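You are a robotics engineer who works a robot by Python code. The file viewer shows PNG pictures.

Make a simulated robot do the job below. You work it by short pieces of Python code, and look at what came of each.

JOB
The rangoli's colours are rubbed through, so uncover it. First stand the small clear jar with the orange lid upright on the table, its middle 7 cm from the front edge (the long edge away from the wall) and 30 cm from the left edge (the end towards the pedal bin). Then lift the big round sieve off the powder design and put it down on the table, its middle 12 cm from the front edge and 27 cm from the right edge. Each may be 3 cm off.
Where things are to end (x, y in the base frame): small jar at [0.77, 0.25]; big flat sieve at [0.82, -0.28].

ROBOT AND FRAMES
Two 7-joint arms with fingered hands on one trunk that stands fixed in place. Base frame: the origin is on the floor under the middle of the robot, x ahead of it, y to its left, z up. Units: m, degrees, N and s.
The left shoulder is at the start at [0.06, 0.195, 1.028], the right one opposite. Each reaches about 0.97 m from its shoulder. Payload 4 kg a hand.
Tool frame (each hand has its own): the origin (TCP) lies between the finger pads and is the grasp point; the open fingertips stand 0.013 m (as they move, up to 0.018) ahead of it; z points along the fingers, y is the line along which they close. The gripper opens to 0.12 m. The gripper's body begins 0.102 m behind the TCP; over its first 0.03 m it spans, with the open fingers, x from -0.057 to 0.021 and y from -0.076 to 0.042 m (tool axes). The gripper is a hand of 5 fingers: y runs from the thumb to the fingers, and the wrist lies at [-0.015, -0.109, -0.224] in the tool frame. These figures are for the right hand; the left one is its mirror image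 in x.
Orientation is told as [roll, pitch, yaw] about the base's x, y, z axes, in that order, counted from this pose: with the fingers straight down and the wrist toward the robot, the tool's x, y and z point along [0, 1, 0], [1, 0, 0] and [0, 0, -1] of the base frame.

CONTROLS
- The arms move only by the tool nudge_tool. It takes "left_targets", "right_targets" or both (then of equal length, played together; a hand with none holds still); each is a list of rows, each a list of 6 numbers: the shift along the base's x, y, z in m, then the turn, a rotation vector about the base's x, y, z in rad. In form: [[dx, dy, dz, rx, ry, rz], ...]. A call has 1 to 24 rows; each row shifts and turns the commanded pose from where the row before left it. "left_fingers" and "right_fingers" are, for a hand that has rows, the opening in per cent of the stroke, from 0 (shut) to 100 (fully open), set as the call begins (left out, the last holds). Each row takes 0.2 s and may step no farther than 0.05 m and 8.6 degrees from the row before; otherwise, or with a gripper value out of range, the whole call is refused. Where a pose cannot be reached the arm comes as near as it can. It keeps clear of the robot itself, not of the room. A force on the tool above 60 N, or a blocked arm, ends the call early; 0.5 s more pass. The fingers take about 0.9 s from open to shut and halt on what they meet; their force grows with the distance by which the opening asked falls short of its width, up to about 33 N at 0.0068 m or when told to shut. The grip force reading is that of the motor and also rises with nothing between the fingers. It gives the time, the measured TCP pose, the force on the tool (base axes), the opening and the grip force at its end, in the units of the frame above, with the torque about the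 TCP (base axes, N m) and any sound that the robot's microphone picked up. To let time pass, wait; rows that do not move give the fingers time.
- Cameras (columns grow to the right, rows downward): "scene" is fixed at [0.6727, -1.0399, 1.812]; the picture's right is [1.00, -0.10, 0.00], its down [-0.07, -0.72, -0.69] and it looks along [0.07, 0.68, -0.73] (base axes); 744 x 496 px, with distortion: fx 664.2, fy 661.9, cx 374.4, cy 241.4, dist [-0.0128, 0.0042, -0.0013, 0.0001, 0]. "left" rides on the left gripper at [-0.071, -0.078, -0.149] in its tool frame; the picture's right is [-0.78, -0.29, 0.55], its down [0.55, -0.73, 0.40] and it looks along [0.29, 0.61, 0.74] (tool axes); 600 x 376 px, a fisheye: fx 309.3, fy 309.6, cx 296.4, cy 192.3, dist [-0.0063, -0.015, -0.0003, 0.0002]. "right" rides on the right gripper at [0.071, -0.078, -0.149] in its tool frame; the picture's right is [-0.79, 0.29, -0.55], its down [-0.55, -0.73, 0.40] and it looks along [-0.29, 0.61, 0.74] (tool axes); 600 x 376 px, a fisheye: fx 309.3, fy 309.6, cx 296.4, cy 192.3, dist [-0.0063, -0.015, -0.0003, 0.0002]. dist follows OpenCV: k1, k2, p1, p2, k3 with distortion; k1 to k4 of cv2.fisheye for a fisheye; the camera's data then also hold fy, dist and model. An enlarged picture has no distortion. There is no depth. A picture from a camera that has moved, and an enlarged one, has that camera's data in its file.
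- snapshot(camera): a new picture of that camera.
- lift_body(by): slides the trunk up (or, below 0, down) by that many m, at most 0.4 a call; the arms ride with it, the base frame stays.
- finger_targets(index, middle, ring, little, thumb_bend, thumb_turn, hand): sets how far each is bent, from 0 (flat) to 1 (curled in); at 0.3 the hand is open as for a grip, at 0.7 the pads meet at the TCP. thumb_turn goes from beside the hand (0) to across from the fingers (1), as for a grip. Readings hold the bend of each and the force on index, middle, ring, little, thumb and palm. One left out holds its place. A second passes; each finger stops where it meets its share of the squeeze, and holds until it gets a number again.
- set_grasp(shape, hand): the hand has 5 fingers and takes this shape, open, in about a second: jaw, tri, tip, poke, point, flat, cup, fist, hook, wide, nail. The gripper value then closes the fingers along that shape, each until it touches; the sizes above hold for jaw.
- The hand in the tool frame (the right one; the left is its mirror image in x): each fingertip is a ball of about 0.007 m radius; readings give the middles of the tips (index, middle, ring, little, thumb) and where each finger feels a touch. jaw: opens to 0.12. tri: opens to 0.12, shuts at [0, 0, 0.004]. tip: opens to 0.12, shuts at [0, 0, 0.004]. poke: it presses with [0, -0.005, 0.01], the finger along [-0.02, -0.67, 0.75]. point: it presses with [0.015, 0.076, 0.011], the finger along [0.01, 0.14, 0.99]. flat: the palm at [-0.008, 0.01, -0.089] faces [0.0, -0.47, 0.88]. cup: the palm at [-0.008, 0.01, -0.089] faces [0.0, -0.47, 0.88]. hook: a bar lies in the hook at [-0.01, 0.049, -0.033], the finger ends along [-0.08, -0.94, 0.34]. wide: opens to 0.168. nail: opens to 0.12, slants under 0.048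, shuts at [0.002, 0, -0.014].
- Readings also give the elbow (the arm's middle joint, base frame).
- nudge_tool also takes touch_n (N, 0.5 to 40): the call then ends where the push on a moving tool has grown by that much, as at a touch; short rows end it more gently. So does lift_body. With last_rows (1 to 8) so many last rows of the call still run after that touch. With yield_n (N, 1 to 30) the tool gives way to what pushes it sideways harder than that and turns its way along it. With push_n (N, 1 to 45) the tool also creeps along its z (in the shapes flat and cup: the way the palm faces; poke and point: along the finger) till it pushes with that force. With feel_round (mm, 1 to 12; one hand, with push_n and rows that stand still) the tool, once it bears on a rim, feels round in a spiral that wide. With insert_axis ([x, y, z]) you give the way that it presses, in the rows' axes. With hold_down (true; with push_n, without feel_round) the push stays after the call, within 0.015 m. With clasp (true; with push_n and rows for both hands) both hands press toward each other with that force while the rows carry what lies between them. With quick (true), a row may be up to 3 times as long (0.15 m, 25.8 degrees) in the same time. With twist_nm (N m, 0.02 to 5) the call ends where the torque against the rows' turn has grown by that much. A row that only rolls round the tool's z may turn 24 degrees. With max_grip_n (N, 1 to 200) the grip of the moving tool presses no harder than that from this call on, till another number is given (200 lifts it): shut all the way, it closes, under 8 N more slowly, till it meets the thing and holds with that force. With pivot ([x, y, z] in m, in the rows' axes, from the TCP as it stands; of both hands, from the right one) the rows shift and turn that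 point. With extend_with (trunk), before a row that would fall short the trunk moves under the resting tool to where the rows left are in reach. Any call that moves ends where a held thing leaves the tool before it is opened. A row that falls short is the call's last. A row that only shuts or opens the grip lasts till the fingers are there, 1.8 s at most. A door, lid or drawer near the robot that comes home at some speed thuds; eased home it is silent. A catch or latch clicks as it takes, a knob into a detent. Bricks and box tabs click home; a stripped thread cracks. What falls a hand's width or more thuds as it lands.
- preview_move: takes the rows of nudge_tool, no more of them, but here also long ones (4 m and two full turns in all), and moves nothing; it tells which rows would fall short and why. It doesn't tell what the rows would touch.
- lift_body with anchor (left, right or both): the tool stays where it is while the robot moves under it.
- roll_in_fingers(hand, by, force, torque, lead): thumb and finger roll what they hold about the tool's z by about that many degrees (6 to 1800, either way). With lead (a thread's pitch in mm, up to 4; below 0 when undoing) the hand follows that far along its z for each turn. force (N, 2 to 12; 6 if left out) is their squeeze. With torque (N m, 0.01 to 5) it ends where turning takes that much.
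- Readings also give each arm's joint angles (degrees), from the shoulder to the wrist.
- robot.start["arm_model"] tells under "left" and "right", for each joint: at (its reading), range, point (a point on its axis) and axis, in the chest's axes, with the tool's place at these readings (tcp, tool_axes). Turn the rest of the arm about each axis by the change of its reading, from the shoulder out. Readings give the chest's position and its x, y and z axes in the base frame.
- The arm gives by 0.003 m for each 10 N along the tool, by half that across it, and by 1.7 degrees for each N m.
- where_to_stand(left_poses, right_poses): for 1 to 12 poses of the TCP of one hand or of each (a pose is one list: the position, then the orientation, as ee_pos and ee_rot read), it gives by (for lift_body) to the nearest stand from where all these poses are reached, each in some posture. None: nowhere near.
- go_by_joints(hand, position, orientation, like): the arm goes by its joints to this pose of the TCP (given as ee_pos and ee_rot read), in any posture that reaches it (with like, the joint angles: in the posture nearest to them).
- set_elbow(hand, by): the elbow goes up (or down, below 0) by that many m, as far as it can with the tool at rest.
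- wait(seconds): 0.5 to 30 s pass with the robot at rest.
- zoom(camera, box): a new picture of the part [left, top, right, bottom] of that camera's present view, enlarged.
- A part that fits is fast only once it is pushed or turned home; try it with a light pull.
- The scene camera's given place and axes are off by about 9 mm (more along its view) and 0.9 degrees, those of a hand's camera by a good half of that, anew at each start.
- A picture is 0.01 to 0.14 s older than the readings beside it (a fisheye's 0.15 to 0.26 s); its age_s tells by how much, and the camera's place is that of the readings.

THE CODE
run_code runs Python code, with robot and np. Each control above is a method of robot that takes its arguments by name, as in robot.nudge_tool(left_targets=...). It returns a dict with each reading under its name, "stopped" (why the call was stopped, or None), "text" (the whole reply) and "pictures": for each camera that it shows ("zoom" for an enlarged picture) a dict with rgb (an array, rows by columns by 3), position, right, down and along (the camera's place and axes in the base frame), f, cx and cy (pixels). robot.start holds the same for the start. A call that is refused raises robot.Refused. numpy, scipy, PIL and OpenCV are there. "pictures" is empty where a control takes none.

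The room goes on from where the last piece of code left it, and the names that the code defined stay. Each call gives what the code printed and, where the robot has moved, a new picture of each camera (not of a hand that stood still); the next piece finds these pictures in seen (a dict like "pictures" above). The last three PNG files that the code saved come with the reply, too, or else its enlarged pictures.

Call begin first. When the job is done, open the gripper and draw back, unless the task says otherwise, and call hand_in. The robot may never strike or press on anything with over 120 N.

Request:
begin()

```text
The code runs in /workdir/runs/start0.
t: 0.0
left_ee_pos: [0.5605, 0.2365, 1.0156]
left_ee_rot: [0.0, -0.1, 0.1]
left_force: [0.2, 0.0, 1.0]
left_wrist_torque: [-0.03, 0.01, -0.01]
left_finger_gap: 0.1196
left_grip_force: 0.1
left_shape: jaw
left_bend: [0.3, 0.3, 0.3, 0.3, 0.3, 0.97]
left_finger forces: [0.1, 0.0, 0.1, 0.0, 0.1, 0.0]
left_fingertips: [[-0.0058, 0.0667, 0.0043], [0.0114, 0.0668, 0.0056], [0.0277, 0.0683, -0.0004], [0.0429, 0.0688, -0.0178], [-0.0007, -0.0672, 0.0019]]
left_joint angles: [-7.3, 1.9, 1.6, 123.5, -51.4, 27.8, 42.9]
left_elbow: [0.1086, 0.3075, 1.36]
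right_ee_pos: [0.5585, -0.2653, 1.0567]
right_ee_rot: [0.0, 0.1, 0.0]
right_force: [-0.1, 0.5, 0.1]
right_wrist_torque: [0.01, -0.02, 0.0]
right_finger_gap: 0.1197
right_grip_force: 0.1
right_shape: jaw
right_bend: [0.3, 0.3, 0.3, 0.3, 0.3, 0.97]
right_finger forces: [0.1, 0.0, 0.0, 0.0, 0.1, 0.1]
right_fingertips: [[0.0062, 0.0672, 0.0051], [-0.0115, 0.0672, 0.0047], [-0.0276, 0.0673, -0.0001], [-0.0432, 0.0684, -0.0182], [-0.0001, -0.0669, 0.0017]]
right_joint angles: [-3.5, -0.7, 4.8, 116.9, -39.8, 33.9, 29.3]
right_elbow: [0.0971, -0.3103, 1.3603]
trunk travel left (down, up): [-0.45, 0.14]
chest position: [0.0023, -0.0004, 1.0282]
chest axes: [[1.0, -0.0002, -0.0013], [0.0002, 1.0, 0.0], [0.0013, 0.0, 1.0]]
at 0 s; pictures: scene, right, left
```

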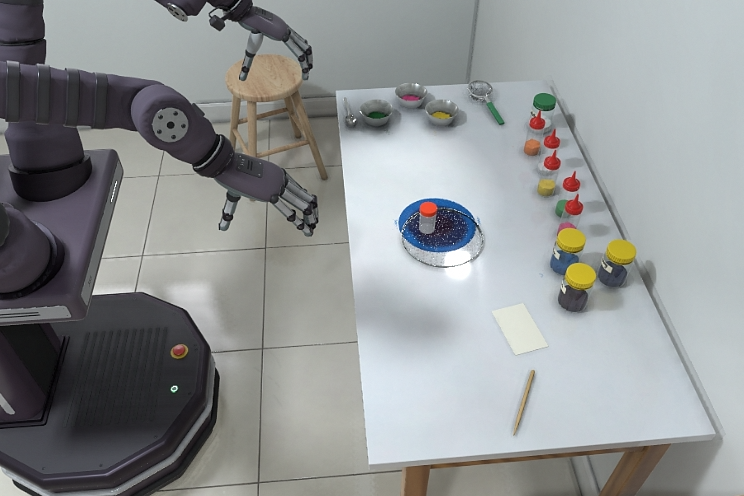

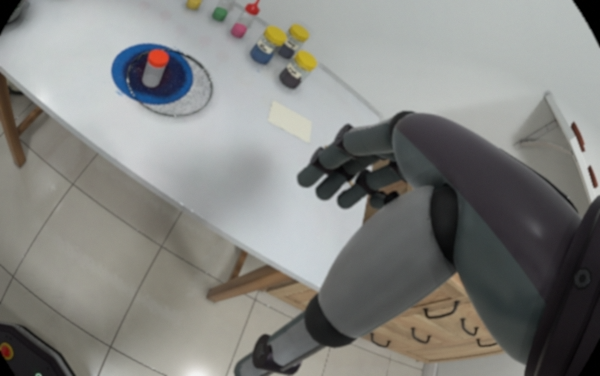

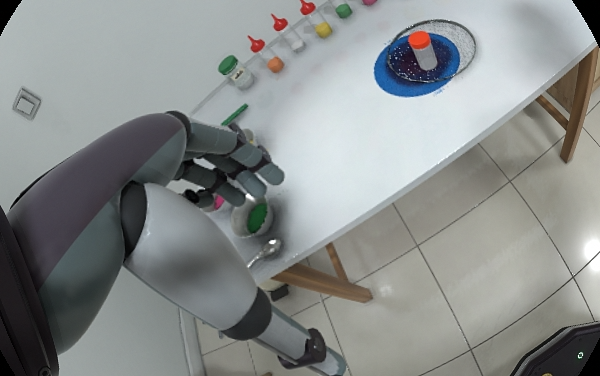

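```python
from PIL import Image
import cv2, pickle
print(robot.start.keys())
for k,v in robot.start['pictures'].items():
    print(k,{a:(b if a!='rgb' else b.shape) for a,b in v.items()})
print(robot.start['arm_model'])
z1=robot.zoom(camera='scene',box=[380,180,504,280])
z2=robot.zoom(camera='left',box=[360,5,490,105])
z3=robot.zoom(camera='right',box=[100,30,230,130])
for z in (z1,z2,z3):
    print({a:(b if a!='rgb' else b.shape) for a,b in z['pictures']['zoom'].items()})
```

```text
dict_keys(['stopped', 'text', 't', 'left_ee_pos', 'left_ee_rot', 'left_force', 'left_wrist_torque', 'left_finger_gap', 'left_grip_force', 'left_shape', 'left_bend', 'left_finger forces', 'left_fingertips', 'left_joint angles', 'left_elbow', 'right_ee_pos', 'right_ee_rot', 'right_force', 'right_wrist_torque', 'right_finger_gap', 'right_grip_force', 'right_shape', 'right_bend', 'right_finger forces', 'right_fingertips', 'right_joint angles', 'right_elbow', 'trunk travel left (down, up)', 'chest position', 'chest axes', 'pictures', 'arm_model'])
scene {'position': array([ 0.6727, -1.0399,  1.812 ]), 'right': array([ 0.9954, -0.0955,  0.    ]), 'down': array([-0.0695, -0.724 , -0.6863]), 'along': array([ 0.0656,  0.6831, -0.7274]), 'f': 664.2, 'cx': 374.4, 'cy': 241.4, 'fy': 661.9, 'dist': array([-0.0128,  0.0042, -0.0013,  0.0001,  0.    ]), 'model': 'radial', 'age_s': 0.035, 'rgb': (496, 744, 3)}
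right {'position': array([ 0.4802, -0.196 ,  1.2063]), 'right': array([ 0.2898, -0.7855,  0.5469]), 'down': array([-0.7357, -0.5483, -0.3976]), 'along': array([ 0.6121, -0.2872, -0.7368]), 'f': 309.3, 'cx': 296.4, 'cy': 192.3, 'fy': 309.6, 'dist': array([-0.0063, -0.015 , -0.0003,  0.0002]), 'model': 'fisheye', 'age_s': 0.204, 'rgb': (376, 600, 3)}
left {'position': array([0.482 , 0.1654, 1.1645]), 'right': array([-0.2907, -0.7853, -0.5466]), 'down': array([-0.7364,  0.5484, -0.3962]), 'along': array([ 0.6109,  0.2873, -0.7377]), 'f': 309.3, 'cx': 296.4, 'cy': 192.3, 'fy': 309.6, 'dist': array([-0.0063, -0.015 , -0.0003,  0.0002]), 'model': 'fisheye', 'age_s': 0.159, 'rgb': (376, 600, 3)}
{'left': {'at': [-7.31, 1.86, 1.59, 123.55, -51.36, 27.78, 42.9], 'range': [[-129.0, 129.0], [-84.0, 118.0], [-147.0, 147.0], [2.0, 147.0], [-164.0, 164.0], [-115.0, 115.0], [-172.0, 172.0]], 'point': [[0.0588, 0.1377, -0.1558], [0.0586, 0.1947, 0.0004], [0.0619, 0.2305, 0.0997], [0.1067, 0.3082, 0.3325], [0.2195, 0.2796, 0.306], [0.4485, 0.2508, 0.2124], [0.4908, 0.2507, 0.1566]], 'axis': [[-0.0012, 0.3429, 0.9394], [0.1277, 0.9317, -0.34], [-0.0309, -0.3389, -0.9403], [0.1551, 0.9277, -0.3395], [-0.8059, 0.3176, 0.4997], [0.5432, 0.7324, 0.4105], [-0.6032, 0.0004, 0.7976]], 'slides': [False, False, False, False, False, False, False], 'tcp': [0.5575, 0.2357, -0.011], 'tool_axes': [[0.0004, 1.0, -0.0001], [1.0, -0.0004, 0.0018], [0.0018, -0.0001, -1.0]]}, 'right': {'at': [-3.47, -0.7, 4.81, 116.87, -39.83, 33.87, 29.26], 'range': [[-129.0, 129.0], [-84.0, 118.0], [-147.0, 147.0], [2.0, 147.0], [-164.0, 164.0], [-115.0, 115.0], [-172.0, 172.0]], 'point': [[0.0588, -0.1376, -0.1557], [0.0586, -0.1946, 0.0004], [0.0572, -0.2309, 0.0996], [0.0912, -0.3107, 0.3335], [0.2082, -0.2892, 0.3244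], [0.4472, -0.2803, 0.2548], [0.4894, -0.2803, 0.1989]], 'axis': [[0.0012, 0.3429, -0.9394], [-0.061, 0.9377, 0.3421], [-0.0134, -0.3435, 0.9391], [-0.1445, 0.9299, 0.3381], [0.8887, 0.2722, -0.369], [-0.3897, 0.8725, -0.2948], [0.6032, -0.0001, -0.7976]], 'slides': [False, False, False, False, False, False, False], 'tcp': [0.5562, -0.2653, 0.0313], 'tool_axes': [[0.0002, 1.0, 0.0], [1.0, -0.0002, 0.0017], [0.0017, 0.0, -1.0]]}}
{'position': array([ 0.6727, -1.0399,  1.812 ]), 'right': array([ 0.9954, -0.0955,  0.    ]), 'down': array([-0.0695, -0.724 , -0.6863]), 'along': array([ 0.0656,  0.6831, -0.7274]), 'f': 3308.5, 'cx': 34.8, 'cy': 306.9, 'age_s': 0.035, 'rgb': (500, 744, 3)}
{'position': array([0.482 , 0.1654, 1.1645]), 'right': array([-0.2907, -0.7853, -0.5466]), 'down': array([-0.7364,  0.5484, -0.3962]), 'along': array([ 0.6109,  0.2873, -0.7377]), 'f': 908.6, 'cx': -195.1, 'cy': 817.8, 'age_s': 0.159, 'rgb': (600, 600, 3)}
{'position': array([ 0.4802, -0.196 ,  1.2063]), 'right': array([ 0.2898, -0.7855,  0.5469]), 'down': array([-0.7357, -0.5483, -0.3976]), 'along': array([ 0.6121, -0.2872, -0.7368]), 'f': 956.5, 'cx': 811.4, 'cy': 734.0, 'age_s': 0.204, 'rgb': (600, 600, 3)}
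at 0 s; pictures: 002_zoom.png, 003_zoom.png, 004_zoom.png
```

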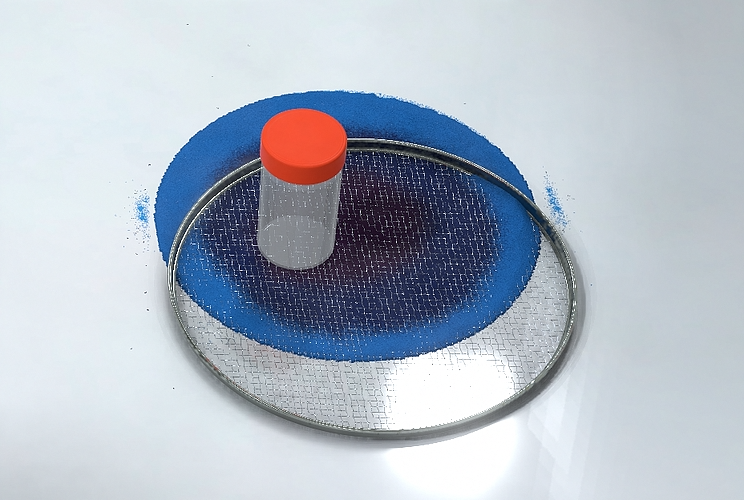

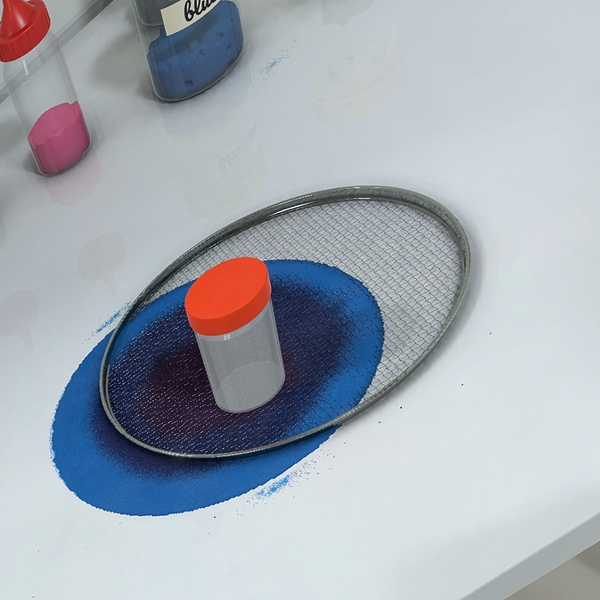

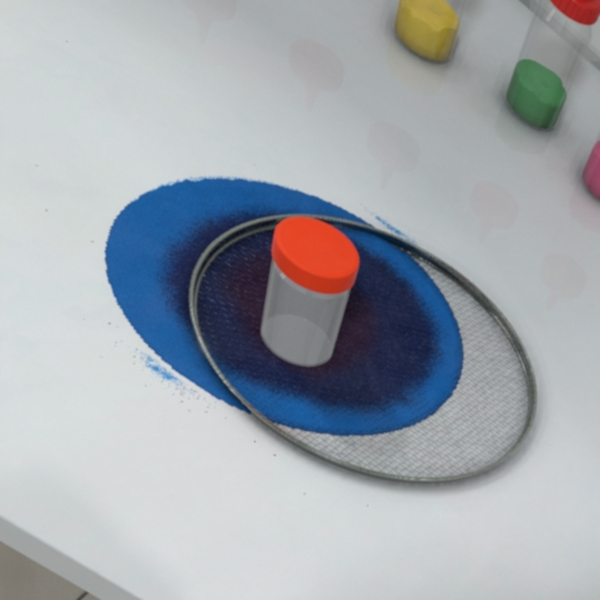

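```python
from scipy.spatial.transform import Rotation as Rot
from scipy.optimize import least_squares
np.set_printoptions(precision=4,suppress=True)
def Rc(p): return np.array([p['right'],p['down'],p['along']]).T
def ray(p,u,v):
    fx=p['f'];fy=p.get('fy',fx)
    K=np.array([[fx,0,p['cx']],[0,fy,p['cy']],[0,0,1.]])
    pt=np.array([[[u,v]]],float)
    m=p.get('model')
    if m=='fisheye': xy=cv2.fisheye.undistortPoints(pt,K,np.array(p['dist'],float))[0,0]
    elif m=='radial': xy=cv2.undistortPoints(pt,K,np.array(p['dist'],float))[0,0]
    else: xy=np.array([(u-p['cx'])/fx,(v-p['cy'])/fy])
    d=Rc(p)@np.array([xy[0],xy[1],1.]);return np.array(p['position']),d/np.linalg.norm(d)
def proj(p,P):
    P=np.atleast_2d(np.array(P,float))
    q=(P-p['position'])@Rc(p)
    fx=p['f'];fy=p.get('fy',fx)
    K=np.array([[fx,0,p['cx']],[0,fy,p['cy']],[0,0,1.]])
    m=p.get('model')
    if m=='fisheye': return cv2.fisheye.projectPoints(q[None],np.zeros(3),np.zeros(3),K,np.array(p['dist'],float))[0][0]
    if m=='radial': return cv2.projectPoints(q,np.zeros(3),np.zeros(3),K,np.array(p['dist'],float))[0][:,0]
    return np.c_[fx*q[:,0]/q[:,2]+p['cx'],fy*q[:,1]/q[:,2]+p['cy']]
def onz(p,u,v,z):
    o,d=ray(p,u,v);return o+d*(z-o[2])/d[2]
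def tri(obs):
    A=np.zeros((3,3));b=np.zeros(3)
    rs=[ray(*o) for o in obs]
    for o,d in rs:
        M=np.eye(3)-np.outer(d,d);A+=M;b+=M@o
    P=np.linalg.solve(A,b)
    return P,[round(float(np.linalg.norm(np.cross(P-o,d))),4) for o,d in rs]
S,L,Rr=[z['pictures']['zoom'] for z in (z1,z2,z3)]
print('lid top',tri([(S,304,137),(L,227,288),(Rr,316,247)]))
print('lid top LR',tri([(L,227,288),(Rr,316,247)]))
print('jar bot',tri([(S,296,242),(L,251,386),(Rr,298,340)]))
print('jar bot LR',tri([(L,251,386),(Rr,298,340)]))
print('spill near',tri([(S,142,209),(L,274,487),(Rr,158,369)]))
print('spill near LR',tri([(L,274,487),(Rr,158,369)]))
print('spill far',tri([(S,555,205),(L,110,322),(Rr,388,223)]))
print('spill far LR',tri([(L,110,322),(Rr,388,223)]))
S0=robot.start['pictures']['scene']
for z in (0.74,0.75,0.76):
    print(z,[onz(S0,u,v,z) for u,v in [(336,90),(369,465),(716,433),(551,80)]])
```

```text
lid top (array([ 0.8866, -0.0105,  0.817 ]), [0.0044, 0.0065, 0.0083])
lid top LR (array([ 0.8747, -0.009 ,  0.8279]), [0.0051, 0.0051])
jar bot (array([ 0.8871, -0.011 ,  0.7514]), [0.0038, 0.0065, 0.0082])
jar bot LR (array([ 0.8758, -0.0097,  0.7632]), [0.0055, 0.0055])
spill near (array([0.8204, 0.0189, 0.7488]), [0.0041, 0.0066, 0.0089])
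spill near LR (array([0.8105, 0.0195, 0.7606]), [0.0059, 0.0059])
spill far (array([1.0106, 0.0082, 0.7485]), [0.0062, 0.0076, 0.0092])
spill far LR (array([0.993 , 0.01  , 0.7646]), [0.005, 0.005])
0.74 [array([0.7177, 0.5653, 0.74  ]), array([ 0.7106, -0.55  ,  0.74  ]), array([ 1.3197, -0.551 ,  0.74  ]), array([1.3378, 0.5571, 0.74  ])]
0.75 [array([0.7173, 0.5503, 0.75  ]), array([ 0.7102, -0.5546,  0.75  ]), array([ 1.3136, -0.5556,  0.75  ]), array([1.3316, 0.5422, 0.75  ])]
0.76 [array([0.7168, 0.5354, 0.76  ]), array([ 0.7099, -0.5592,  0.76  ]), array([ 1.3076, -0.5602,  0.76  ]), array([1.3254, 0.5273, 0.76  ])]
at 0 s; pictures: none, as the robot has not moved
```

```python
def fitcirc(P):
    P=np.array(P)[:,:2];A=np.c_[2*P,np.ones(len(P))];s=np.linalg.lstsq(A,(P**2).sum(1),rcond=None)[0]
    r=np.sqrt(s[2]+s[0]**2+s[1]**2);return s[:2],r,np.std(np.linalg.norm(P-s[:2],axis=1))
rimS=[(169,280),(190,215),(240,167),(370,141),(450,153),(520,190),(560,235),(577,290),(560,350),(500,405),(400,431),(300,415),(220,370),(185,330)]
rimL=[(103,385),(115,325),(160,270),(240,217),(350,188),(420,194),(460,220),(470,255),(455,305),(400,372),(330,423),(210,457),(140,445)]
rimR=[(192,300),(205,255),(240,228),(290,216),(400,232),(470,278),(520,340),(534,395),(515,445),(440,479),(350,463),(270,420),(215,362)]
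for z in (0.755,0.765):
  for p,r in ((S,rimS),(L,rimL),(Rr,rimR)):
    print(z,fitcirc([onz(p,u,v,z) for u,v in r]))
for p,pts in ((S,[(260,140),(347,140)]),(L,[(185,310),(271,276)]),(Rr,[(273,240),(360,262)])):
    print(np.linalg.norm(onz(p,*pts[0],0.82)-onz(p,*pts[1],0.82)))
print(robot.where_to_stand(left_poses=[[0.88,-0.01,0.80,0,0,0],[0.77,0.25,0.80,0,0,0]]))
print(robot.where_to_stand(right_poses=[[0.92,-0.14,0.76,0,0,0],[0.82,-0.38,0.76,0,0,0]]))
```

```text
0.755 (array([ 0.9188, -0.0443]), np.float64(0.08948150202380113), np.float64(0.0006427953243767114))
0.755 (array([ 0.9284, -0.0457]), np.float64(0.0935992286780747), np.float64(0.0012951572083383558))
0.755 (array([ 0.911 , -0.0358]), np.float64(0.09111142638904031), np.float64(0.0013697456033967528))
0.765 (array([ 0.9165, -0.0537]), np.float64(0.0886349409828901), np.float64(0.0006367140062652784))
0.765 (array([ 0.9175, -0.0405]), np.float64(0.09131353322806067), np.float64(0.001263529437682934))
0.765 (array([ 0.9014, -0.0394]), np.float64(0.08909256030464562), np.float64(0.0013393944931951668))
0.037652370858152706
0.039444919853178974
0.038710374121766984
{'stopped': None, 'text': 'by: None', 'by': None, 'pictures': {}}
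{'stopped': None, 'text': 'by: None', 'by': None, 'pictures': {}}
at 0 s; pictures: scene
```

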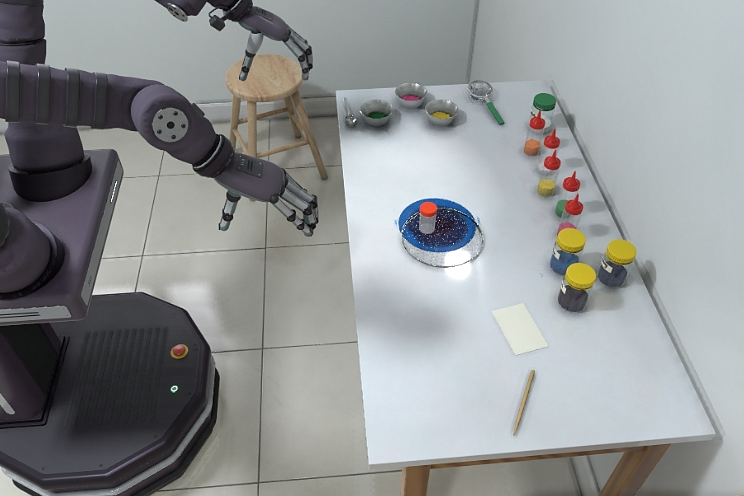

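```python
AM=robot.start['arm_model']
R0=np.array([[0,1,0],[1,0,0],[0,0,-1.]]).T
def rpy2R(r): return Rot.from_euler('xyz',r,degrees=True).as_matrix()@R0
def R2rpy(R): return Rot.from_matrix(R@R0.T).as_euler('xyz',degrees=True)
def fk(h,q,chest=np.array([0.0023,0,1.0282]),full=False):
    m=AM[h];T=np.eye(4);pts=[]
    for i in range(7):
        a=np.array(m['axis'][i]);a=a/np.linalg.norm(a);p=np.array(m['point'][i])
        pts.append(T[:3,:3]@p+T[:3,3]+chest)
        R=Rot.from_rotvec(a*np.radians(q[i]-m['at'][i])).as_matrix()
        Ti=np.eye(4);Ti[:3,:3]=R;Ti[:3,3]=p-R@p;T=T@Ti
    P=T[:3,:3]@np.array(m['tcp'])+T[:3,3]+chest
    R=T[:3,:3]@np.array(m['tool_axes']).T
    return (P,R,np.array(pts)) if full else (P,R)
for h in ('left','right'):
    best=0
    for q4 in range(2,60,2):
        q=list(AM[h]['at']);q[3]=q4
        P,R,pts=fk(h,q,full=True)
        d=np.linalg.norm(pts[5]-pts[1])
        if q4%6==2: print(h,q4,round(d,4))
for pitch in (0,-10,-20,-30,-40):
    print(pitch,robot.where_to_stand(left_poses=[[0.88,-0.01,0.80,0,pitch,-10]])['text'],
      robot.where_to_stand(right_poses=[[0.88,-0.01,0.80,0,pitch,10]])['text'],
      robot.where_to_stand(right_poses=[[0.915,-0.135,0.76,0,pitch,0]])['text'],
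      robot.where_to_stand(right_poses=[[0.825,-0.045,0.76,0,pitch,0]])['text'])
```

```text
left 2 0.711
left 8 0.7159
left 14 0.7189
left 20 0.7199
left 26 0.719
left 32 0.7161
left 38 0.7112
left 44 0.7044
left 50 0.6957
left 56 0.6851
right 2 0.7108
right 8 0.7153
right 14 0.7178
right 20 0.7184
right 26 0.717
right 32 0.7137
right 38 0.7084
right 44 0.7012
right 50 0.692
right 56 0.681
0 by: None by: None by: None by: 0.0
-10 by: None by: None by: None by: 0.0
-20 by: 0.0 by: 0.0 by: -0.1 by: -0.1
-30 by: 0.0 by: -0.1 by: -0.1 by: -0.1
-40 by: -0.1 by: -0.1 by: -0.1 by: 0.0
at 0 s; pictures: scene
```

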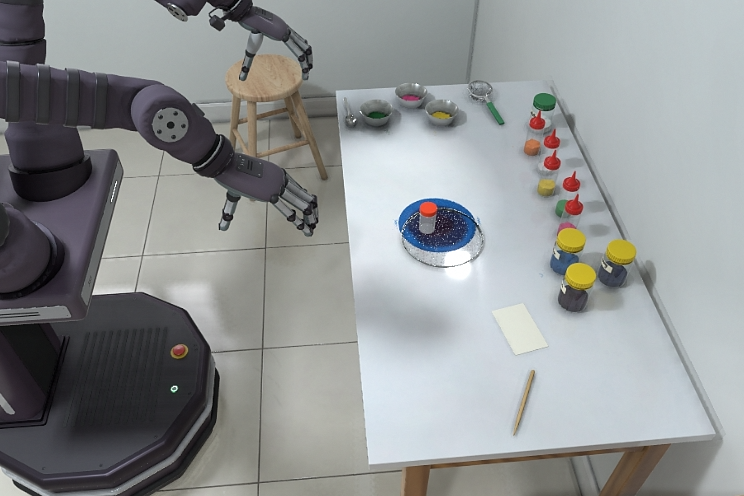

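```python
last=dict(robot.start)
views=[]
def upd(r):
    for k,v in r.items():
        if k not in('pictures',): last[k]=v
    return r
def pose(h): return np.array(last[h+'_ee_pos']),rpy2R(last[h+'_ee_rot'])
def rows_to(h,P,R=None,step=0.03,ang=6.,n=None,frm=None):
    P0,Rn=pose(h) if frm is None else frm
    if R is None: R=Rn
    elif np.ndim(R)==1: R=rpy2R(R)
    d=np.array(P)-P0;rv=Rot.from_matrix(R@Rn.T).as_rotvec()
    if n is None: n=int(max(1,np.ceil(np.linalg.norm(d)/step),np.ceil(np.degrees(np.linalg.norm(rv))/ang)))
    return [list(map(float,np.r_[d/n,rv/n]))]*n
def show(r,h):
    ks=['ee_pos','ee_rot','force','wrist_torque','finger_gap','grip_force','finger forces','joint angles']
    print(h,'stopped:',r['stopped'],'|',' '.join(f"{k}={r.get(h+'_'+k)}" for k in ks),'chest',r.get('chest position'))
    for k in r:
        if 'sound' in k or 'touch' in k or 'short' in k: print('   ',k,r[k])
def move(h,P,R=None,step=0.03,ang=6.,n=None,fingers=None,quiet=False,**kw):
    rows=rows_to(h,P,R,step,ang,n)
    for i in range(0,len(rows),24):
        a={h+'_targets':rows[i:i+24]}
        if fingers is not None: a[h+'_fingers']=fingers
        r=upd(robot.nudge_tool(**a,**kw))
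        if r['stopped']: break
    if not quiet: show(r,h)
    return r
def prev(h,P,R=None,**kw):
    return robot.preview_move(**{h+'_targets':rows_to(h,P,R,**kw)})['text']
def zoomat(cam,P,half=60,pic=None):
    p=pic or robot.snapshot(camera=cam)['pictures'][cam]
    u,v=proj(p,P)[0];H,W=p['rgb'].shape[:2]
    hw=half;hh=half
    box=[int(max(0,u-hw)),int(max(0,v-hh)),int(min(W,u+hw)),int(min(H,v+hh))]
    z=robot.zoom(camera=cam,box=box)['pictures']['zoom'];z['cam']=cam
    return z
print(prev('left',[0.76,0.16,0.90],[0,0,0]));print(prev('right',[0.74,-0.22,0.88],[0,0,0]))
rl=rows_to('left',[0.76,0.16,0.90],[0,0,0],n=10);rr=rows_to('right',[0.74,-0.22,0.88],[0,0,0],n=10)
r=upd(robot.nudge_tool(left_targets=rl,right_targets=rr));print(r['text'])
L2=zoomat('left',[0.915,-0.03,0.76],100);R2=zoomat('right',[0.915,-0.03,0.76],100)
```

```text
every row is in reach
left fingertips at the last pose, as now bent (base frame): [[0.826, 0.153, 0.895], [0.826, 0.17, 0.895], [0.827, 0.187, 0.9], [0.828, 0.202, 0.918], [0.692, 0.159, 0.899]]
every row is in reach
right fingertips at the last pose, as now bent (base frame): [[0.807, -0.214, 0.877], [0.807, -0.231, 0.877], [0.808, -0.248, 0.882], [0.809, -0.263, 0.9], [0.673, -0.22, 0.88]]
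t: 3.4
left_ee_pos: [0.7593, 0.1599, 0.8984]
left_ee_rot: [0.0, 0.0, 0.1]
left_force: [-0.7, 0.0, -0.1]
left_wrist_torque: [0.04, -0.02, 0.02]
left_finger_gap: 0.1196
left_grip_force: 0.1
left_shape: jaw
left_bend: [0.3, 0.3, 0.3, 0.3, 0.3, 0.97]
left_finger forces: [0.0, 0.0, 0.1, 0.0, 0.1, 0.0]
left_fingertips: [[-0.0058, 0.0667, 0.0043], [0.0114, 0.0668, 0.0056], [0.0277, 0.0683, -0.0004], [0.0429, 0.0688, -0.0178], [-0.0007, -0.0672, 0.0019]]
left_joint angles: [-7.8, 40.9, 0.6, 89.5, -60.0, 24.7, 51.8]
left_elbow: [0.3169, 0.2413, 1.2666]
right_ee_pos: [0.739, -0.2198, 0.8798]
right_ee_rot: [0.0, 0.1, 0.0]
right_force: [0.1, 0.3, 0.2]
right_wrist_torque: [0.0, 0.02, 0.01]
right_finger_gap: 0.1198
right_grip_force: 0.0
right_shape: jaw
right_bend: [0.3, 0.3, 0.3, 0.3, 0.3, 0.97]
right_finger forces: [0.0, 0.1, 0.1, 0.1, 0.0, 0.0]
right_fingertips: [[0.0062, 0.0672, 0.0051], [-0.0115, 0.0672, 0.0047], [-0.0276, 0.0673, -0.0001], [-0.0432, 0.0684, -0.0182], [-0.0001, -0.0669, 0.0017]]
right_joint angles: [-5.5, 37.3, -4.5, 95.8, -59.5, 17.4, 49.2]
right_elbow: [0.3018, -0.263, 1.2776]
left joints allow a turn about the tool's z of: [80.0, -90.0]
right joints allow a turn about the tool's z of: [110.0, -90.0]
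trunk travel left (down, up): [-0.45, 0.14]
chest position: [0.0027, 0.0006, 1.0273]
chest axes: [[1.0, 0.0, -0.0027], [0.0, 1.0, 0.0001], [0.0027, -0.0001, 1.0]]
at 3 s; pictures: scene, right, left, 033_zoom.png, 035_zoom.png
```

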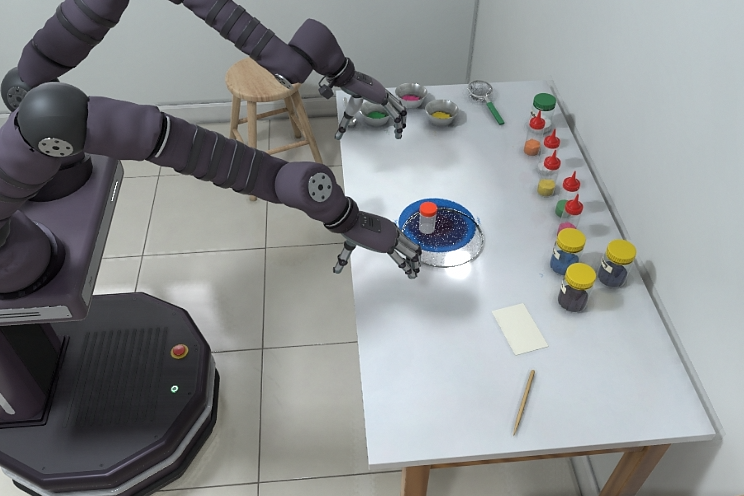

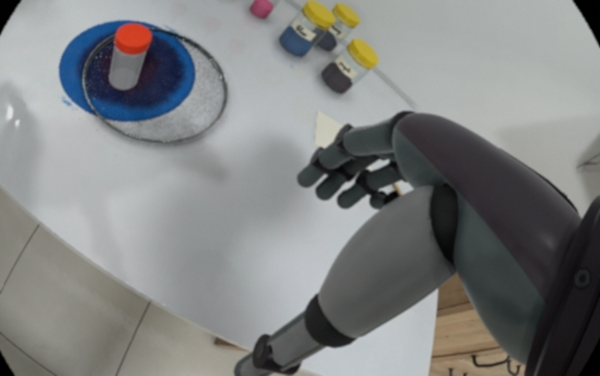

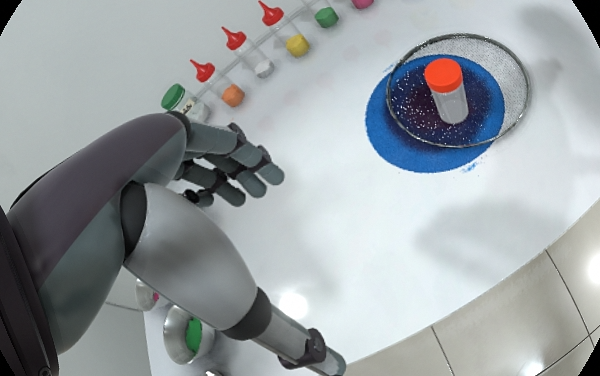

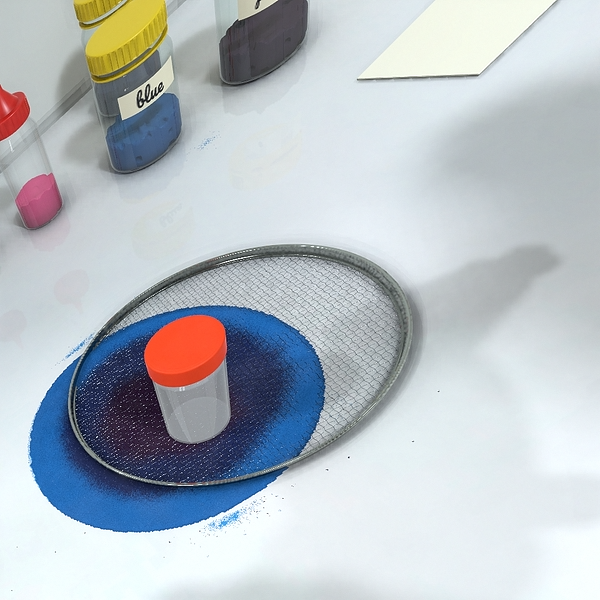

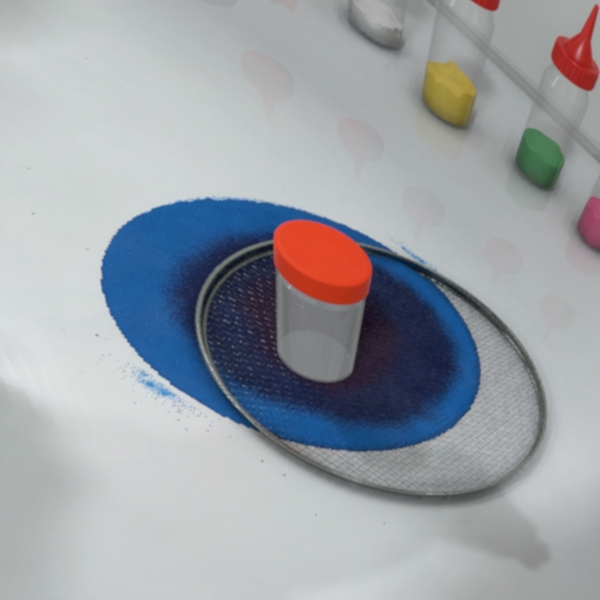

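```python
a=zoomat('left',[0.86,-0.115,0.755],30)
b=zoomat('right',[0.86,-0.115,0.755],30)
c=zoomat('scene',[0.915,-0.09,0.755],45)
```

```text
at 3 s; pictures: 038_zoom.png, 040_zoom.png, 042_zoom.png
```

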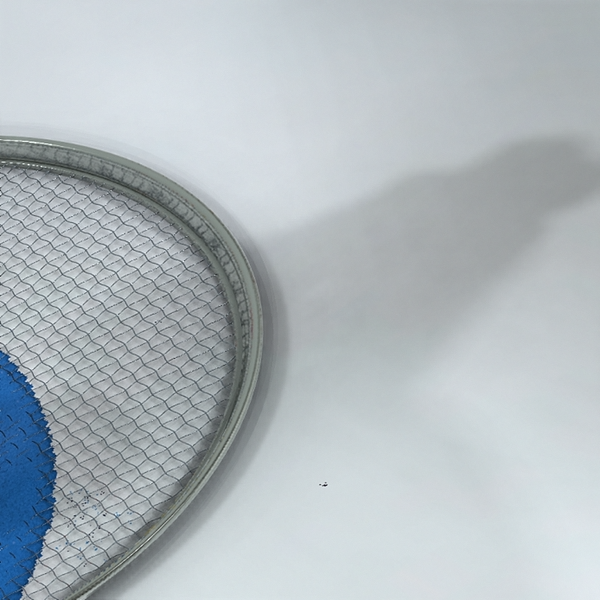

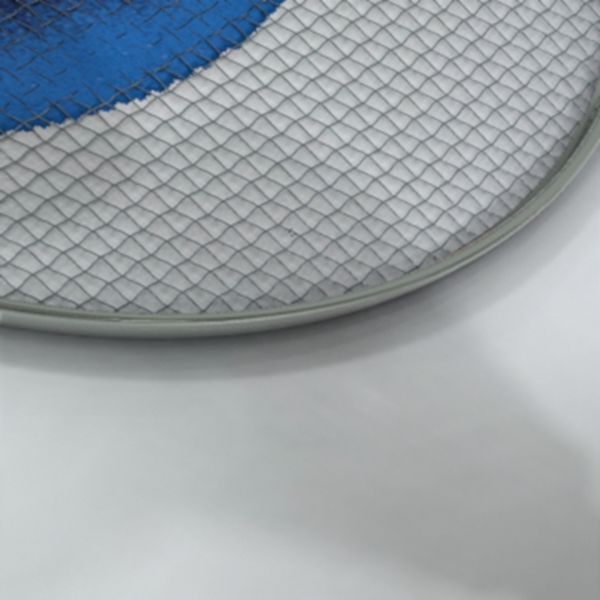

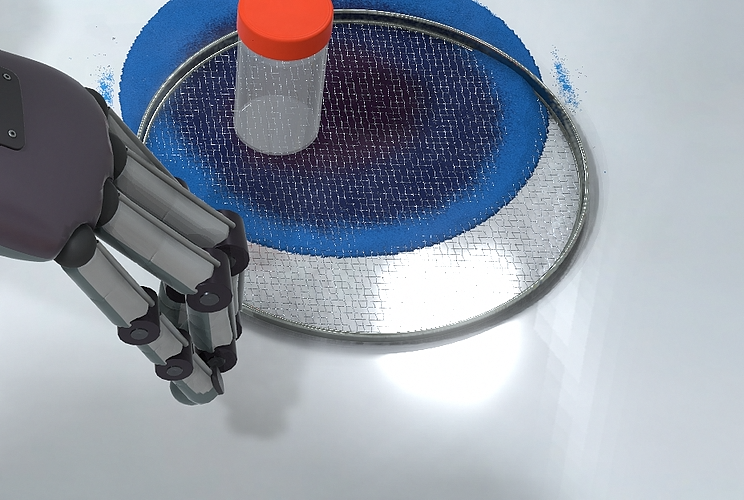

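```python
def tips(h):
    P,R=pose(h);return P+np.array(last[h+'_fingertips'])@R.T
def save(p,name,marks=(),circles=(),lines=(),scale=1):
    im=np.ascontiguousarray(p['rgb'].copy())
    if scale!=1: im=cv2.resize(im,None,fx=scale,fy=scale,interpolation=cv2.INTER_CUBIC)
    def px(q): return (int(round(((q[0]+.5)*scale-.5)*8)),int(round(((q[1]+.5)*scale-.5)*8)))
    for P in marks:
        cv2.circle(im,px(proj(p,P)[0]),20,(0,255,0),1,cv2.LINE_AA,3)
    for P,rad in circles:
        d=P-p['position'];d/=np.linalg.norm(d);e1=np.cross(d,[0,0,1.]);e1/=np.linalg.norm(e1);e2=np.cross(d,e1)
        t=np.linspace(0,2*np.pi,40)[:,None]
        q=proj(p,P+rad*(np.cos(t)*e1+np.sin(t)*e2))
        cv2.polylines(im,[np.array([px(x) for x in q])],False,(255,0,0),1,cv2.LINE_AA,3)
    for Ls in lines:
        q=proj(p,Ls);cv2.polylines(im,[np.array([px(x) for x in q])],False,(255,255,0),1,cv2.LINE_AA,3)
    Image.fromarray(im).save(name)
tl=tips('left');tr=tips('right')
TL=zoomat('left',tl[1],45);TR=zoomat('right',tr[1],45);TS=zoomat('scene',(tr[0]+tr[4])/2,55)
save(TL,'a.png',circles=[(t,0.007) for t in tl[:4]]);save(TR,'b.png',circles=[(t,0.007) for t in tr[:4]]);save(TS,'c.png',circles=[(t,0.007) for t in tr])
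for p,t in((TL,tl),(TR,tr),(TS,tr)): print(proj(p,t))
```

```text
[[ 420.4012  211.8442]
 [ 308.878   302.2865]
 [ 164.1484  350.8403]
 [ -46.0996  362.6414]
 [ 865.5805 1610.6394]]
[[ 174.9598  214.0497]
 [ 298.2179  300.9432]
 [ 431.9714  361.6404]
 [ 650.0631  369.0044]
 [-243.4372 1612.2759]]
[[534.7623 237.591 ]
 [540.1452 268.807 ]
 [545.7646 290.6534]
 [555.0669 290.3831]
 [213.8387 266.3243]]
at 3 s; pictures: a.png, b.png, c.png
```

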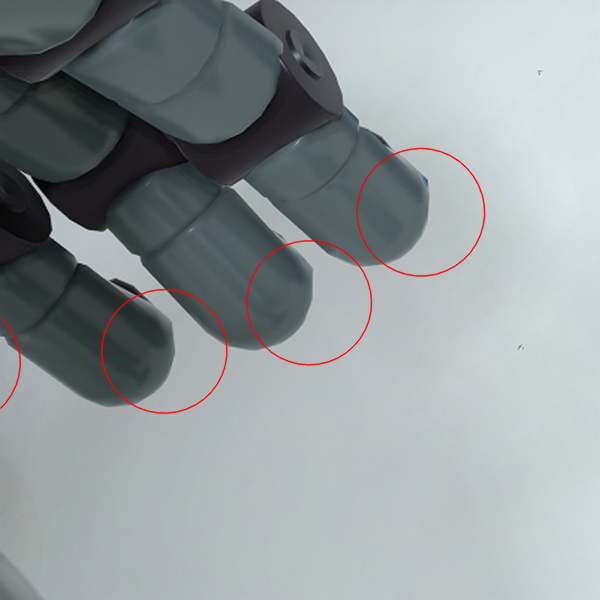

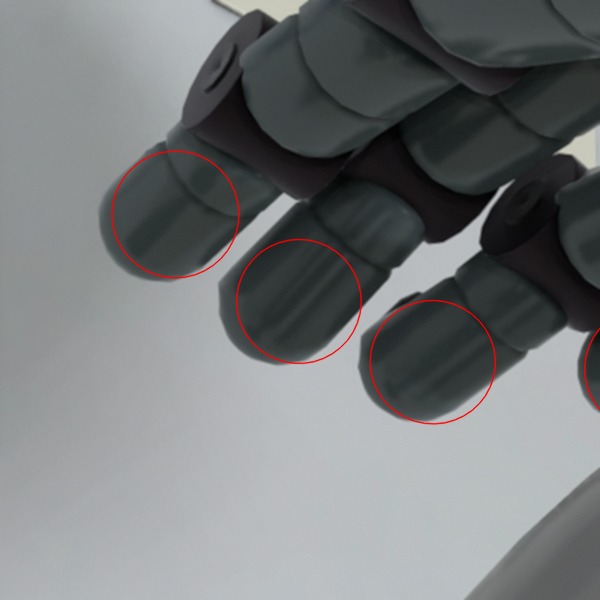

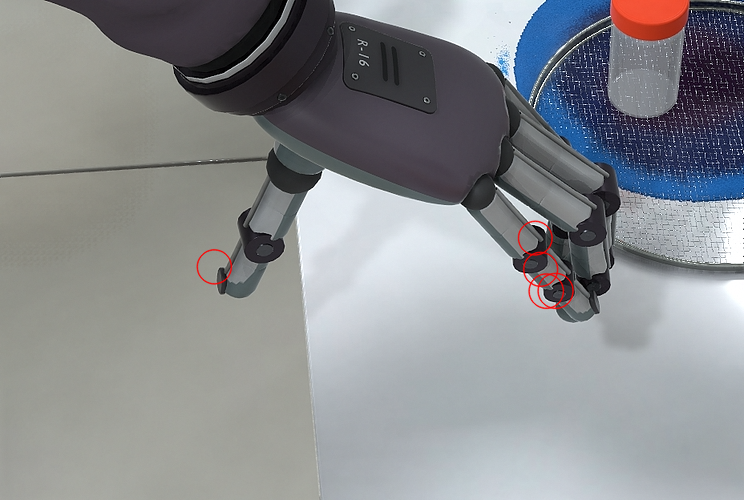

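```python
for p,c in((S,'scene'),(L,'left'),(Rr,'right')): p['cam']=c
CAL={c:np.zeros(6) for c in('scene','left','right')}
def cor(p,cal=None,cam=None):
    c=(cal or CAL)[cam or p['cam']];R=Rc(p)
    q=dict(p);R2_=R@Rot.from_rotvec(c[:3]).as_matrix()
    q['position']=np.array(p['position'])+R@c[3:];q['right'],q['down'],q['along']=R2_.T
    return q
pts_obs={
'A':[(L,462,384),(L2,439,391),(Rr,366,506),(R2,384,523),(S,173,388)],
'B':[(L,401,408),(L2,349,457),(Rr,304,494),(R2,315,502),(S,176,309)],
'D':[(L,130,545),(L2,83,579),(Rr,47,209),(R2,33,213),(S,187,24)],
'lid':[(S,304,137),(L,227,288),(Rr,316,247),(L2,185,345),(R2,323,253)],
'sp':[(S,142,209),(L,274,487),(Rr,158,369),(L2,230,520),(R2,153,383)],
}
known=[(TL,tl[0],367,203),(TL,tl[1],250,288),(TL,tl[2],112,345),(TR,tr[0],162,216),(TR,tr[1],282,302),(TR,tr[2],423,358),(TS,tr[4],238,281),(TS,tr[2],572,306)]
def bundle(table=('A','B','D','sp'),ztab=None):
    names=list(pts_obs)
    x0=np.r_[np.zeros(18),np.concatenate([tri(pts_obs[n])[0] for n in names]),0.75]
    def res(x,verbose=False):
        cal={c:x[6*i:6*i+6] for i,c in enumerate(('scene','left','right'))}
        out=[x[0:3]/0.012,x[3:6]/0.008,x[6:9]/0.007,x[9:12]/0.004,x[12:15]/0.007,x[15:18]/0.004]
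        for i,n in enumerate(names):
            P=x[18+3*i:21+3*i]
            for p,u,v in pts_obs[n]:
                o,d=ray(cor(p,cal),u,v);e=np.cross(P-o,d);out.append(e/0.0008)
                if verbose: print(n,p['cam'],round(np.linalg.norm(e)*1000,1),end='; ')
            if n in table: out.append([(P[2]-x[-1])/0.0005])
            if verbose: print(P)
        for p,P,u,v in known:
            o,d=ray(cor(p,cal),u,v);e=np.cross(P-o,d);out.append(e/0.001)
            if verbose: print('k',p['cam'],round(np.linalg.norm(e)*1000,1),end='; ')
        if ztab: out.append([(x[-1]-ztab)/0.0005])
        return np.concatenate(out)
    s=least_squares(res,x0);res(s.x,True)
    for i,c in enumerate(('scene','left','right')): CAL[c]=s.x[6*i:6*i+6]
    print();print(CAL,'ztab',s.x[-1])
bundle()
rimL2=[(70,405),(92,340),(150,285),(220,255),(300,245),(370,258),(405,295),(412,330),(395,385),(340,440),(270,472),(180,486),(110,468)]
rimR2=[(197,320),(215,272),(260,246),(400,257),(470,298),(525,360),(544,415),(520,468),(440,494),(350,478),(280,441),(220,378)]
for z in (0.755,0.76,0.765):
  for p,r in ((S,rimS),(L,rimL),(Rr,rimR),(L2,rimL2),(R2,rimR2)):
    print(z,fitcirc([onz(cor(p),u,v,z) for u,v in r]))
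```

```text
A left 12.5; A left 7.3; A right 2.3; A right 2.9; A scene 4.1; [ 0.8062 -0.0999  0.7599]
B left 3.9; B left 5.9; B right 11.1; B right 5.8; B scene 7.4; [ 0.804  -0.0664  0.7582]
D left 12.3; D left 10.5; D right 6.1; D right 6.7; D scene 12.4; [0.83   0.0843 0.7659]
lid scene 7.7; lid left 5.1; lid right 4.3; lid left 4.5; lid right 3.9; [ 0.8665 -0.0222  0.8298]
sp scene 7.0; sp left 4.0; sp right 3.4; sp left 1.7; sp right 2.1; [0.8038 0.0037 0.7611]
k left 2.1; k left 1.5; k left 0.8; k right 0.3; k right 0.9; k right 1.7; k scene 1.0; k scene 3.6; 
{'scene': array([-0.045 , -0.019 , -0.0151,  0.0098, -0.0586,  0.0462]), 'left': array([ 0.0014,  0.0226, -0.003 ,  0.0032,  0.0006, -0.0101]), 'right': array([ 0.0188,  0.0238, -0.0249, -0.0035,  0.004 ,  0.0057])} ztab 0.7612783567192841
0.755 (array([ 0.8963, -0.0474]), np.float64(0.084739978655443), np.float64(0.0015991291770917945))
0.755 (array([ 0.9201, -0.0649]), np.float64(0.09461915433993869), np.float64(0.0014697662116363868))
0.755 (array([ 0.9141, -0.0425]), np.float64(0.09103431658713566), np.float64(0.0018911890478498625))
0.755 (array([ 0.9139, -0.0611]), np.float64(0.09723369662104078), np.float64(0.0010809685632825609))
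0.755 (array([ 0.909 , -0.0427]), np.float64(0.09042674321506956), np.float64(0.0006391480236428461))
0.76 (array([ 0.8954, -0.0517]), np.float64(0.08434159987618707), np.float64(0.0015916113662597703))
0.76 (array([ 0.9147, -0.0622]), np.float64(0.09347907740570538), np.float64(0.0014520568316668384))
0.76 (array([ 0.9092, -0.0442]), np.float64(0.09000826922163828), np.float64(0.0018698734647493844))
0.76 (array([ 0.9099, -0.0587]), np.float64(0.09560324604000739), np.float64(0.001062842482681621))
0.76 (array([ 0.9043, -0.0447]), np.float64(0.08872966612789013), np.float64(0.0006271528612862718))
0.765 (array([ 0.8944, -0.056 ]), np.float64(0.08394322109692928), np.float64(0.0015840935554277064))
0.765 (array([ 0.9094, -0.0595]), np.float64(0.09233900047147495), np.float64(0.0014343474516972927))
0.765 (array([ 0.9043, -0.0459]), np.float64(0.08898222185613369), np.float64(0.0018485578816489004))
0.765 (array([ 0.9058, -0.0562]), np.float64(0.09397279545897981), np.float64(0.0010447164020806867))
0.765 (array([ 0.8996, -0.0467]), np.float64(0.08703258904071288), np.float64(0.0006151576989297083))
at 3 s; pictures: none, as the robot has not moved
```

```python
CAL={c:np.zeros(6) for c in('scene','left','right')}
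def rect(p,x0,x1,y0,y1,z,res=0.0005):
    xs=np.arange(x1,x0,-res);ys=np.arange(y1,y0,-res)
    X,Y=np.meshgrid(xs,ys,indexing='ij')
    q=proj(p,np.c_[X.ravel(),Y.ravel(),np.full(X.size,z)]).reshape(*X.shape,2).astype(np.float32)
    return cv2.remap(p['rgb'],q[...,0],q[...,1],cv2.INTER_CUBIC)
ims=[rect(p,0.77,0.87,-0.15,0.15,0.75,0.0004) for p in (S,L,Rr,L2,R2)]
Image.fromarray(np.vstack(ims)).save('a.png')
for n in pts_obs:
    print(n,[onz(p,u,v,0.75)[:2] for p,u,v in pts_obs[n]])
```

```text
A [array([ 0.8124, -0.0728]), array([ 0.8216, -0.0984]), array([ 0.8122, -0.0895]), array([ 0.8144, -0.091 ]), array([ 0.8232, -0.0961])]
B [array([ 0.8218, -0.0493]), array([ 0.8155, -0.0489]), array([ 0.7966, -0.0646]), array([ 0.8038, -0.0608]), array([ 0.8303, -0.0498])]
D [array([0.8526, 0.0848]), array([0.8362, 0.1008]), array([0.8547, 0.1103]), array([0.8556, 0.1131]), array([0.859 , 0.1363])]
lid [array([0.9031, 0.0533]), array([ 0.9753, -0.0511]), array([0.9471, 0.0266]), array([ 0.9503, -0.0455]), array([0.9525, 0.0411])]
sp [array([0.8228, 0.0136]), array([0.827, 0.015]), array([0.8109, 0.0223]), array([0.8193, 0.0142]), array([0.8126, 0.0239])]
at 3 s; pictures: a.png
```

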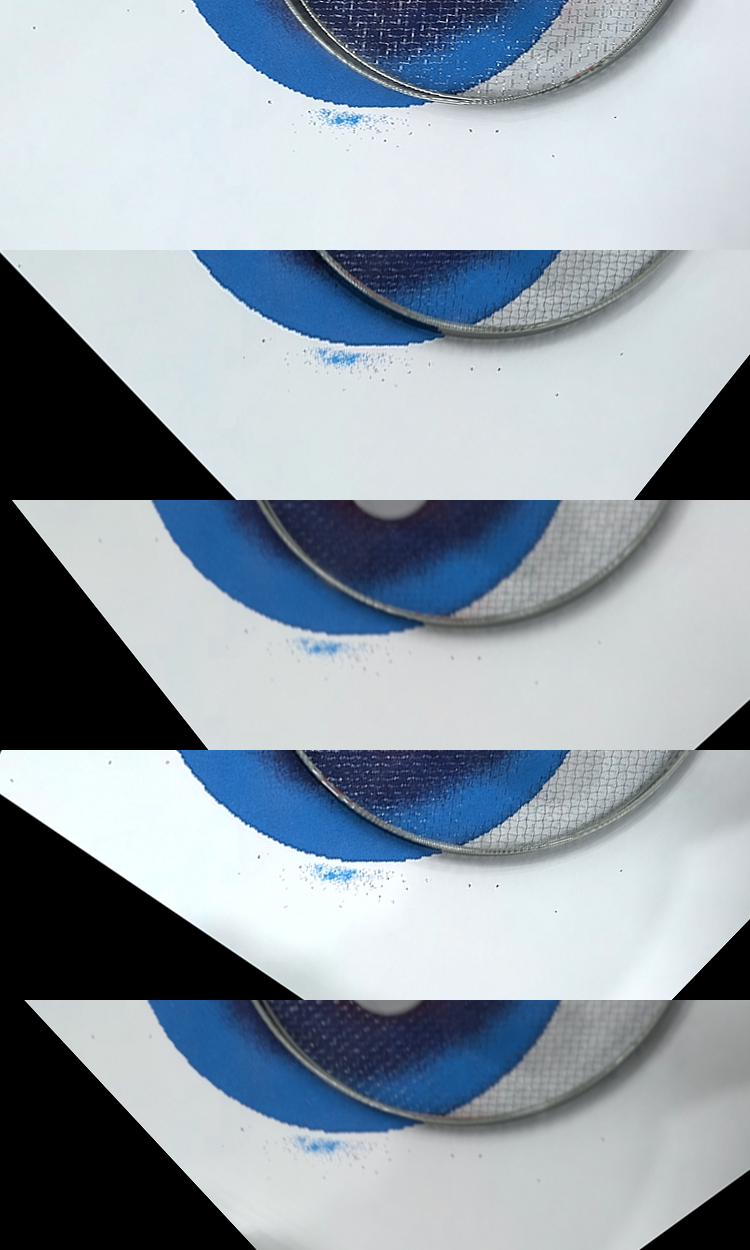

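```python
V=(S,L,Rr,L2,R2)
def rp(i,c,r):
    P=[0.87-(r-250*i)*0.0004,0.15-c*0.0004,0.75];u,v=proj(V[i],P)[0];return (V[i],u,v)
pts_obs={
'A':[rp(0,615,117),rp(1,621,354),rp(2,599,643),rp(3,620,885),rp(4,603,1139)],
'B':[rp(0,553,155),rp(1,557,395),rp(2,537,682),rp(3,555,911),rp(4,539,1180)],
'C':[rp(0,497,131),rp(1,498,369),rp(2,480,658),rp(3,497,885),rp(4,481,1156)],
'D':[rp(0,128,13),rp(2,100,540),rp(3,110,762),rp(4,92,1037)],
'E':[rp(0,269,102),rp(2,247,631),rp(3,259,857),rp(4,245,1130)],
'lid':[(S,304,137),(L,227,288),(Rr,316,247),(L2,185,345),(R2,323,253)],
'sp':[(S,555,205),(L,110,322),(Rr,388,223),(L2,77,348),(R2,412,254)],
}
bundle(table=('A','B','C','D','E','sp'))
for z in (0.755,0.76,0.765):
  for p,r in ((S,rimS),(L,rimL),(Rr,rimR),(L2,rimL2),(R2,rimR2)):
    print(z,fitcirc([onz(cor(p),u,v,z) for u,v in r]))
S0['cam']='scene'
print([onz(cor(S0),u,v,0.75) for u,v in [(336,90),(369,465),(716,433),(551,80)]])
```

```text
A scene 1.2; A left 1.7; A right 0.3; A left 3.3; A right 0.9; [ 0.8101 -0.0952  0.7622]
B scene 0.1; B left 0.3; B right 1.0; B left 0.7; B right 0.2; [ 0.796  -0.0705  0.762 ]
C scene 0.3; C left 0.6; C right 1.0; C left 0.8; C right 0.4; [ 0.8056 -0.048   0.762 ]
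D scene 0.9; D right 0.5; D left 0.2; D right 0.6; [0.8518 0.0997 0.7623]
E scene 0.5; E right 0.3; E left 0.5; E right 0.6; [0.8163 0.0426 0.7621]
lid scene 0.4; lid left 0.1; lid right 0.4; lid left 0.2; lid right 0.3; [ 0.8749 -0.014   0.8279]
sp scene 1.3; sp left 1.0; sp right 1.2; sp left 0.8; sp right 1.1; [0.9958 0.0038 0.7621]
k left 0.2; k left 0.9; k left 0.4; k right 0.1; k right 0.5; k right 0.4; k scene 0.6; k scene 0.6; 
{'scene': array([ 0.0074, -0.0033, -0.0101, -0.0071,  0.0029,  0.0046]), 'left': array([-0.005 ,  0.0095, -0.0037,  0.004 , -0.0003, -0.0007]), 'right': array([-0.0004,  0.0062,  0.0104,  0.    , -0.0003,  0.0017])} ztab 0.7621250413688718
0.755 (array([ 0.9085, -0.0302]), np.float64(0.09006670232723321), np.float64(0.000602527248489956))
0.755 (array([ 0.9202, -0.0501]), np.float64(0.09256740124991078), np.float64(0.0012514684528923505))
0.755 (array([ 0.9185, -0.0393]), np.float64(0.09176017076504359), np.float64(0.0015370255288123663))
0.755 (array([ 0.9155, -0.05  ]), np.float64(0.09445482123453187), np.float64(0.0010022875426637802))
0.755 (array([ 0.9154, -0.0383]), np.float64(0.09228365919835459), np.float64(0.0011995290399763896))
0.76 (array([ 0.9073, -0.035 ]), np.float64(0.08963849410336955), np.float64(0.0005996626257576862))
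0.76 (array([ 0.9148, -0.0475]), np.float64(0.09143283248580375), np.float64(0.001236129607934515))
0.76 (array([ 0.9137, -0.041 ]), np.float64(0.09074099636062903), np.float64(0.0015199538836219743))
0.76 (array([ 0.9115, -0.0477]), np.float64(0.09283269438734182), np.float64(0.0009850746835391117))
0.76 (array([ 0.9108, -0.0403]), np.float64(0.0905932823234292), np.float64(0.0011775570444184805))
0.765 (array([ 0.9062, -0.0398]), np.float64(0.08921028587950515), np.float64(0.0005967980030254198))
0.765 (array([ 0.9094, -0.0449]), np.float64(0.09029826372168748), np.float64(0.001220790762976683))
0.765 (array([ 0.9088, -0.0428]), np.float64(0.08972182195620439), np.float64(0.001502882238431606))
0.765 (array([ 0.9074, -0.0453]), np.float64(0.09121056754015591), np.float64(0.0009678618244144287))
0.765 (array([ 0.9061, -0.0424]), np.float64(0.08890290544850915), np.float64(0.0011555850488605597))
[array([0.7007, 0.5686, 0.75  ]), array([ 0.7041, -0.5461,  0.75  ]), array([ 1.3084, -0.5398,  0.75  ]), array([1.3205, 0.5712, 0.75  ])]
at 3 s; pictures: none, as the robot has not moved
```

```python
JAR=np.array([0.8749,-0.014]);RJ=[-30,0,30]
r=upd(robot.set_grasp(shape='tri',hand='left'));print(r['left_fingertips'],r['left_bend'])
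print(robot.where_to_stand(left_poses=[[*JAR,0.812,*RJ],[*JAR,0.89,*RJ],[0.77,0.25,0.81,*RJ]])['text'])
print(prev('left',[*JAR,0.90],RJ))
```

```text
[[-0.0092, 0.0664, 0.004], [0.0098, 0.0676, 0.0049], [0.0245, -0.0102, -0.0587], [0.0387, -0.0108, -0.0658], [-0.0004, -0.067, 0.001]] [0.3, 0.3, 0.92, 0.92, 0.3, 0.97]
by: 0.0
every row is in reach
left fingertips at the last pose, as now bent (base frame): [[0.938, 0.01, 0.902], [0.931, 0.023, 0.893], [0.841, 0.023, 0.94], [0.832, 0.037, 0.94], [0.817, -0.048, 0.9]]
at 4 s; pictures: scene
```

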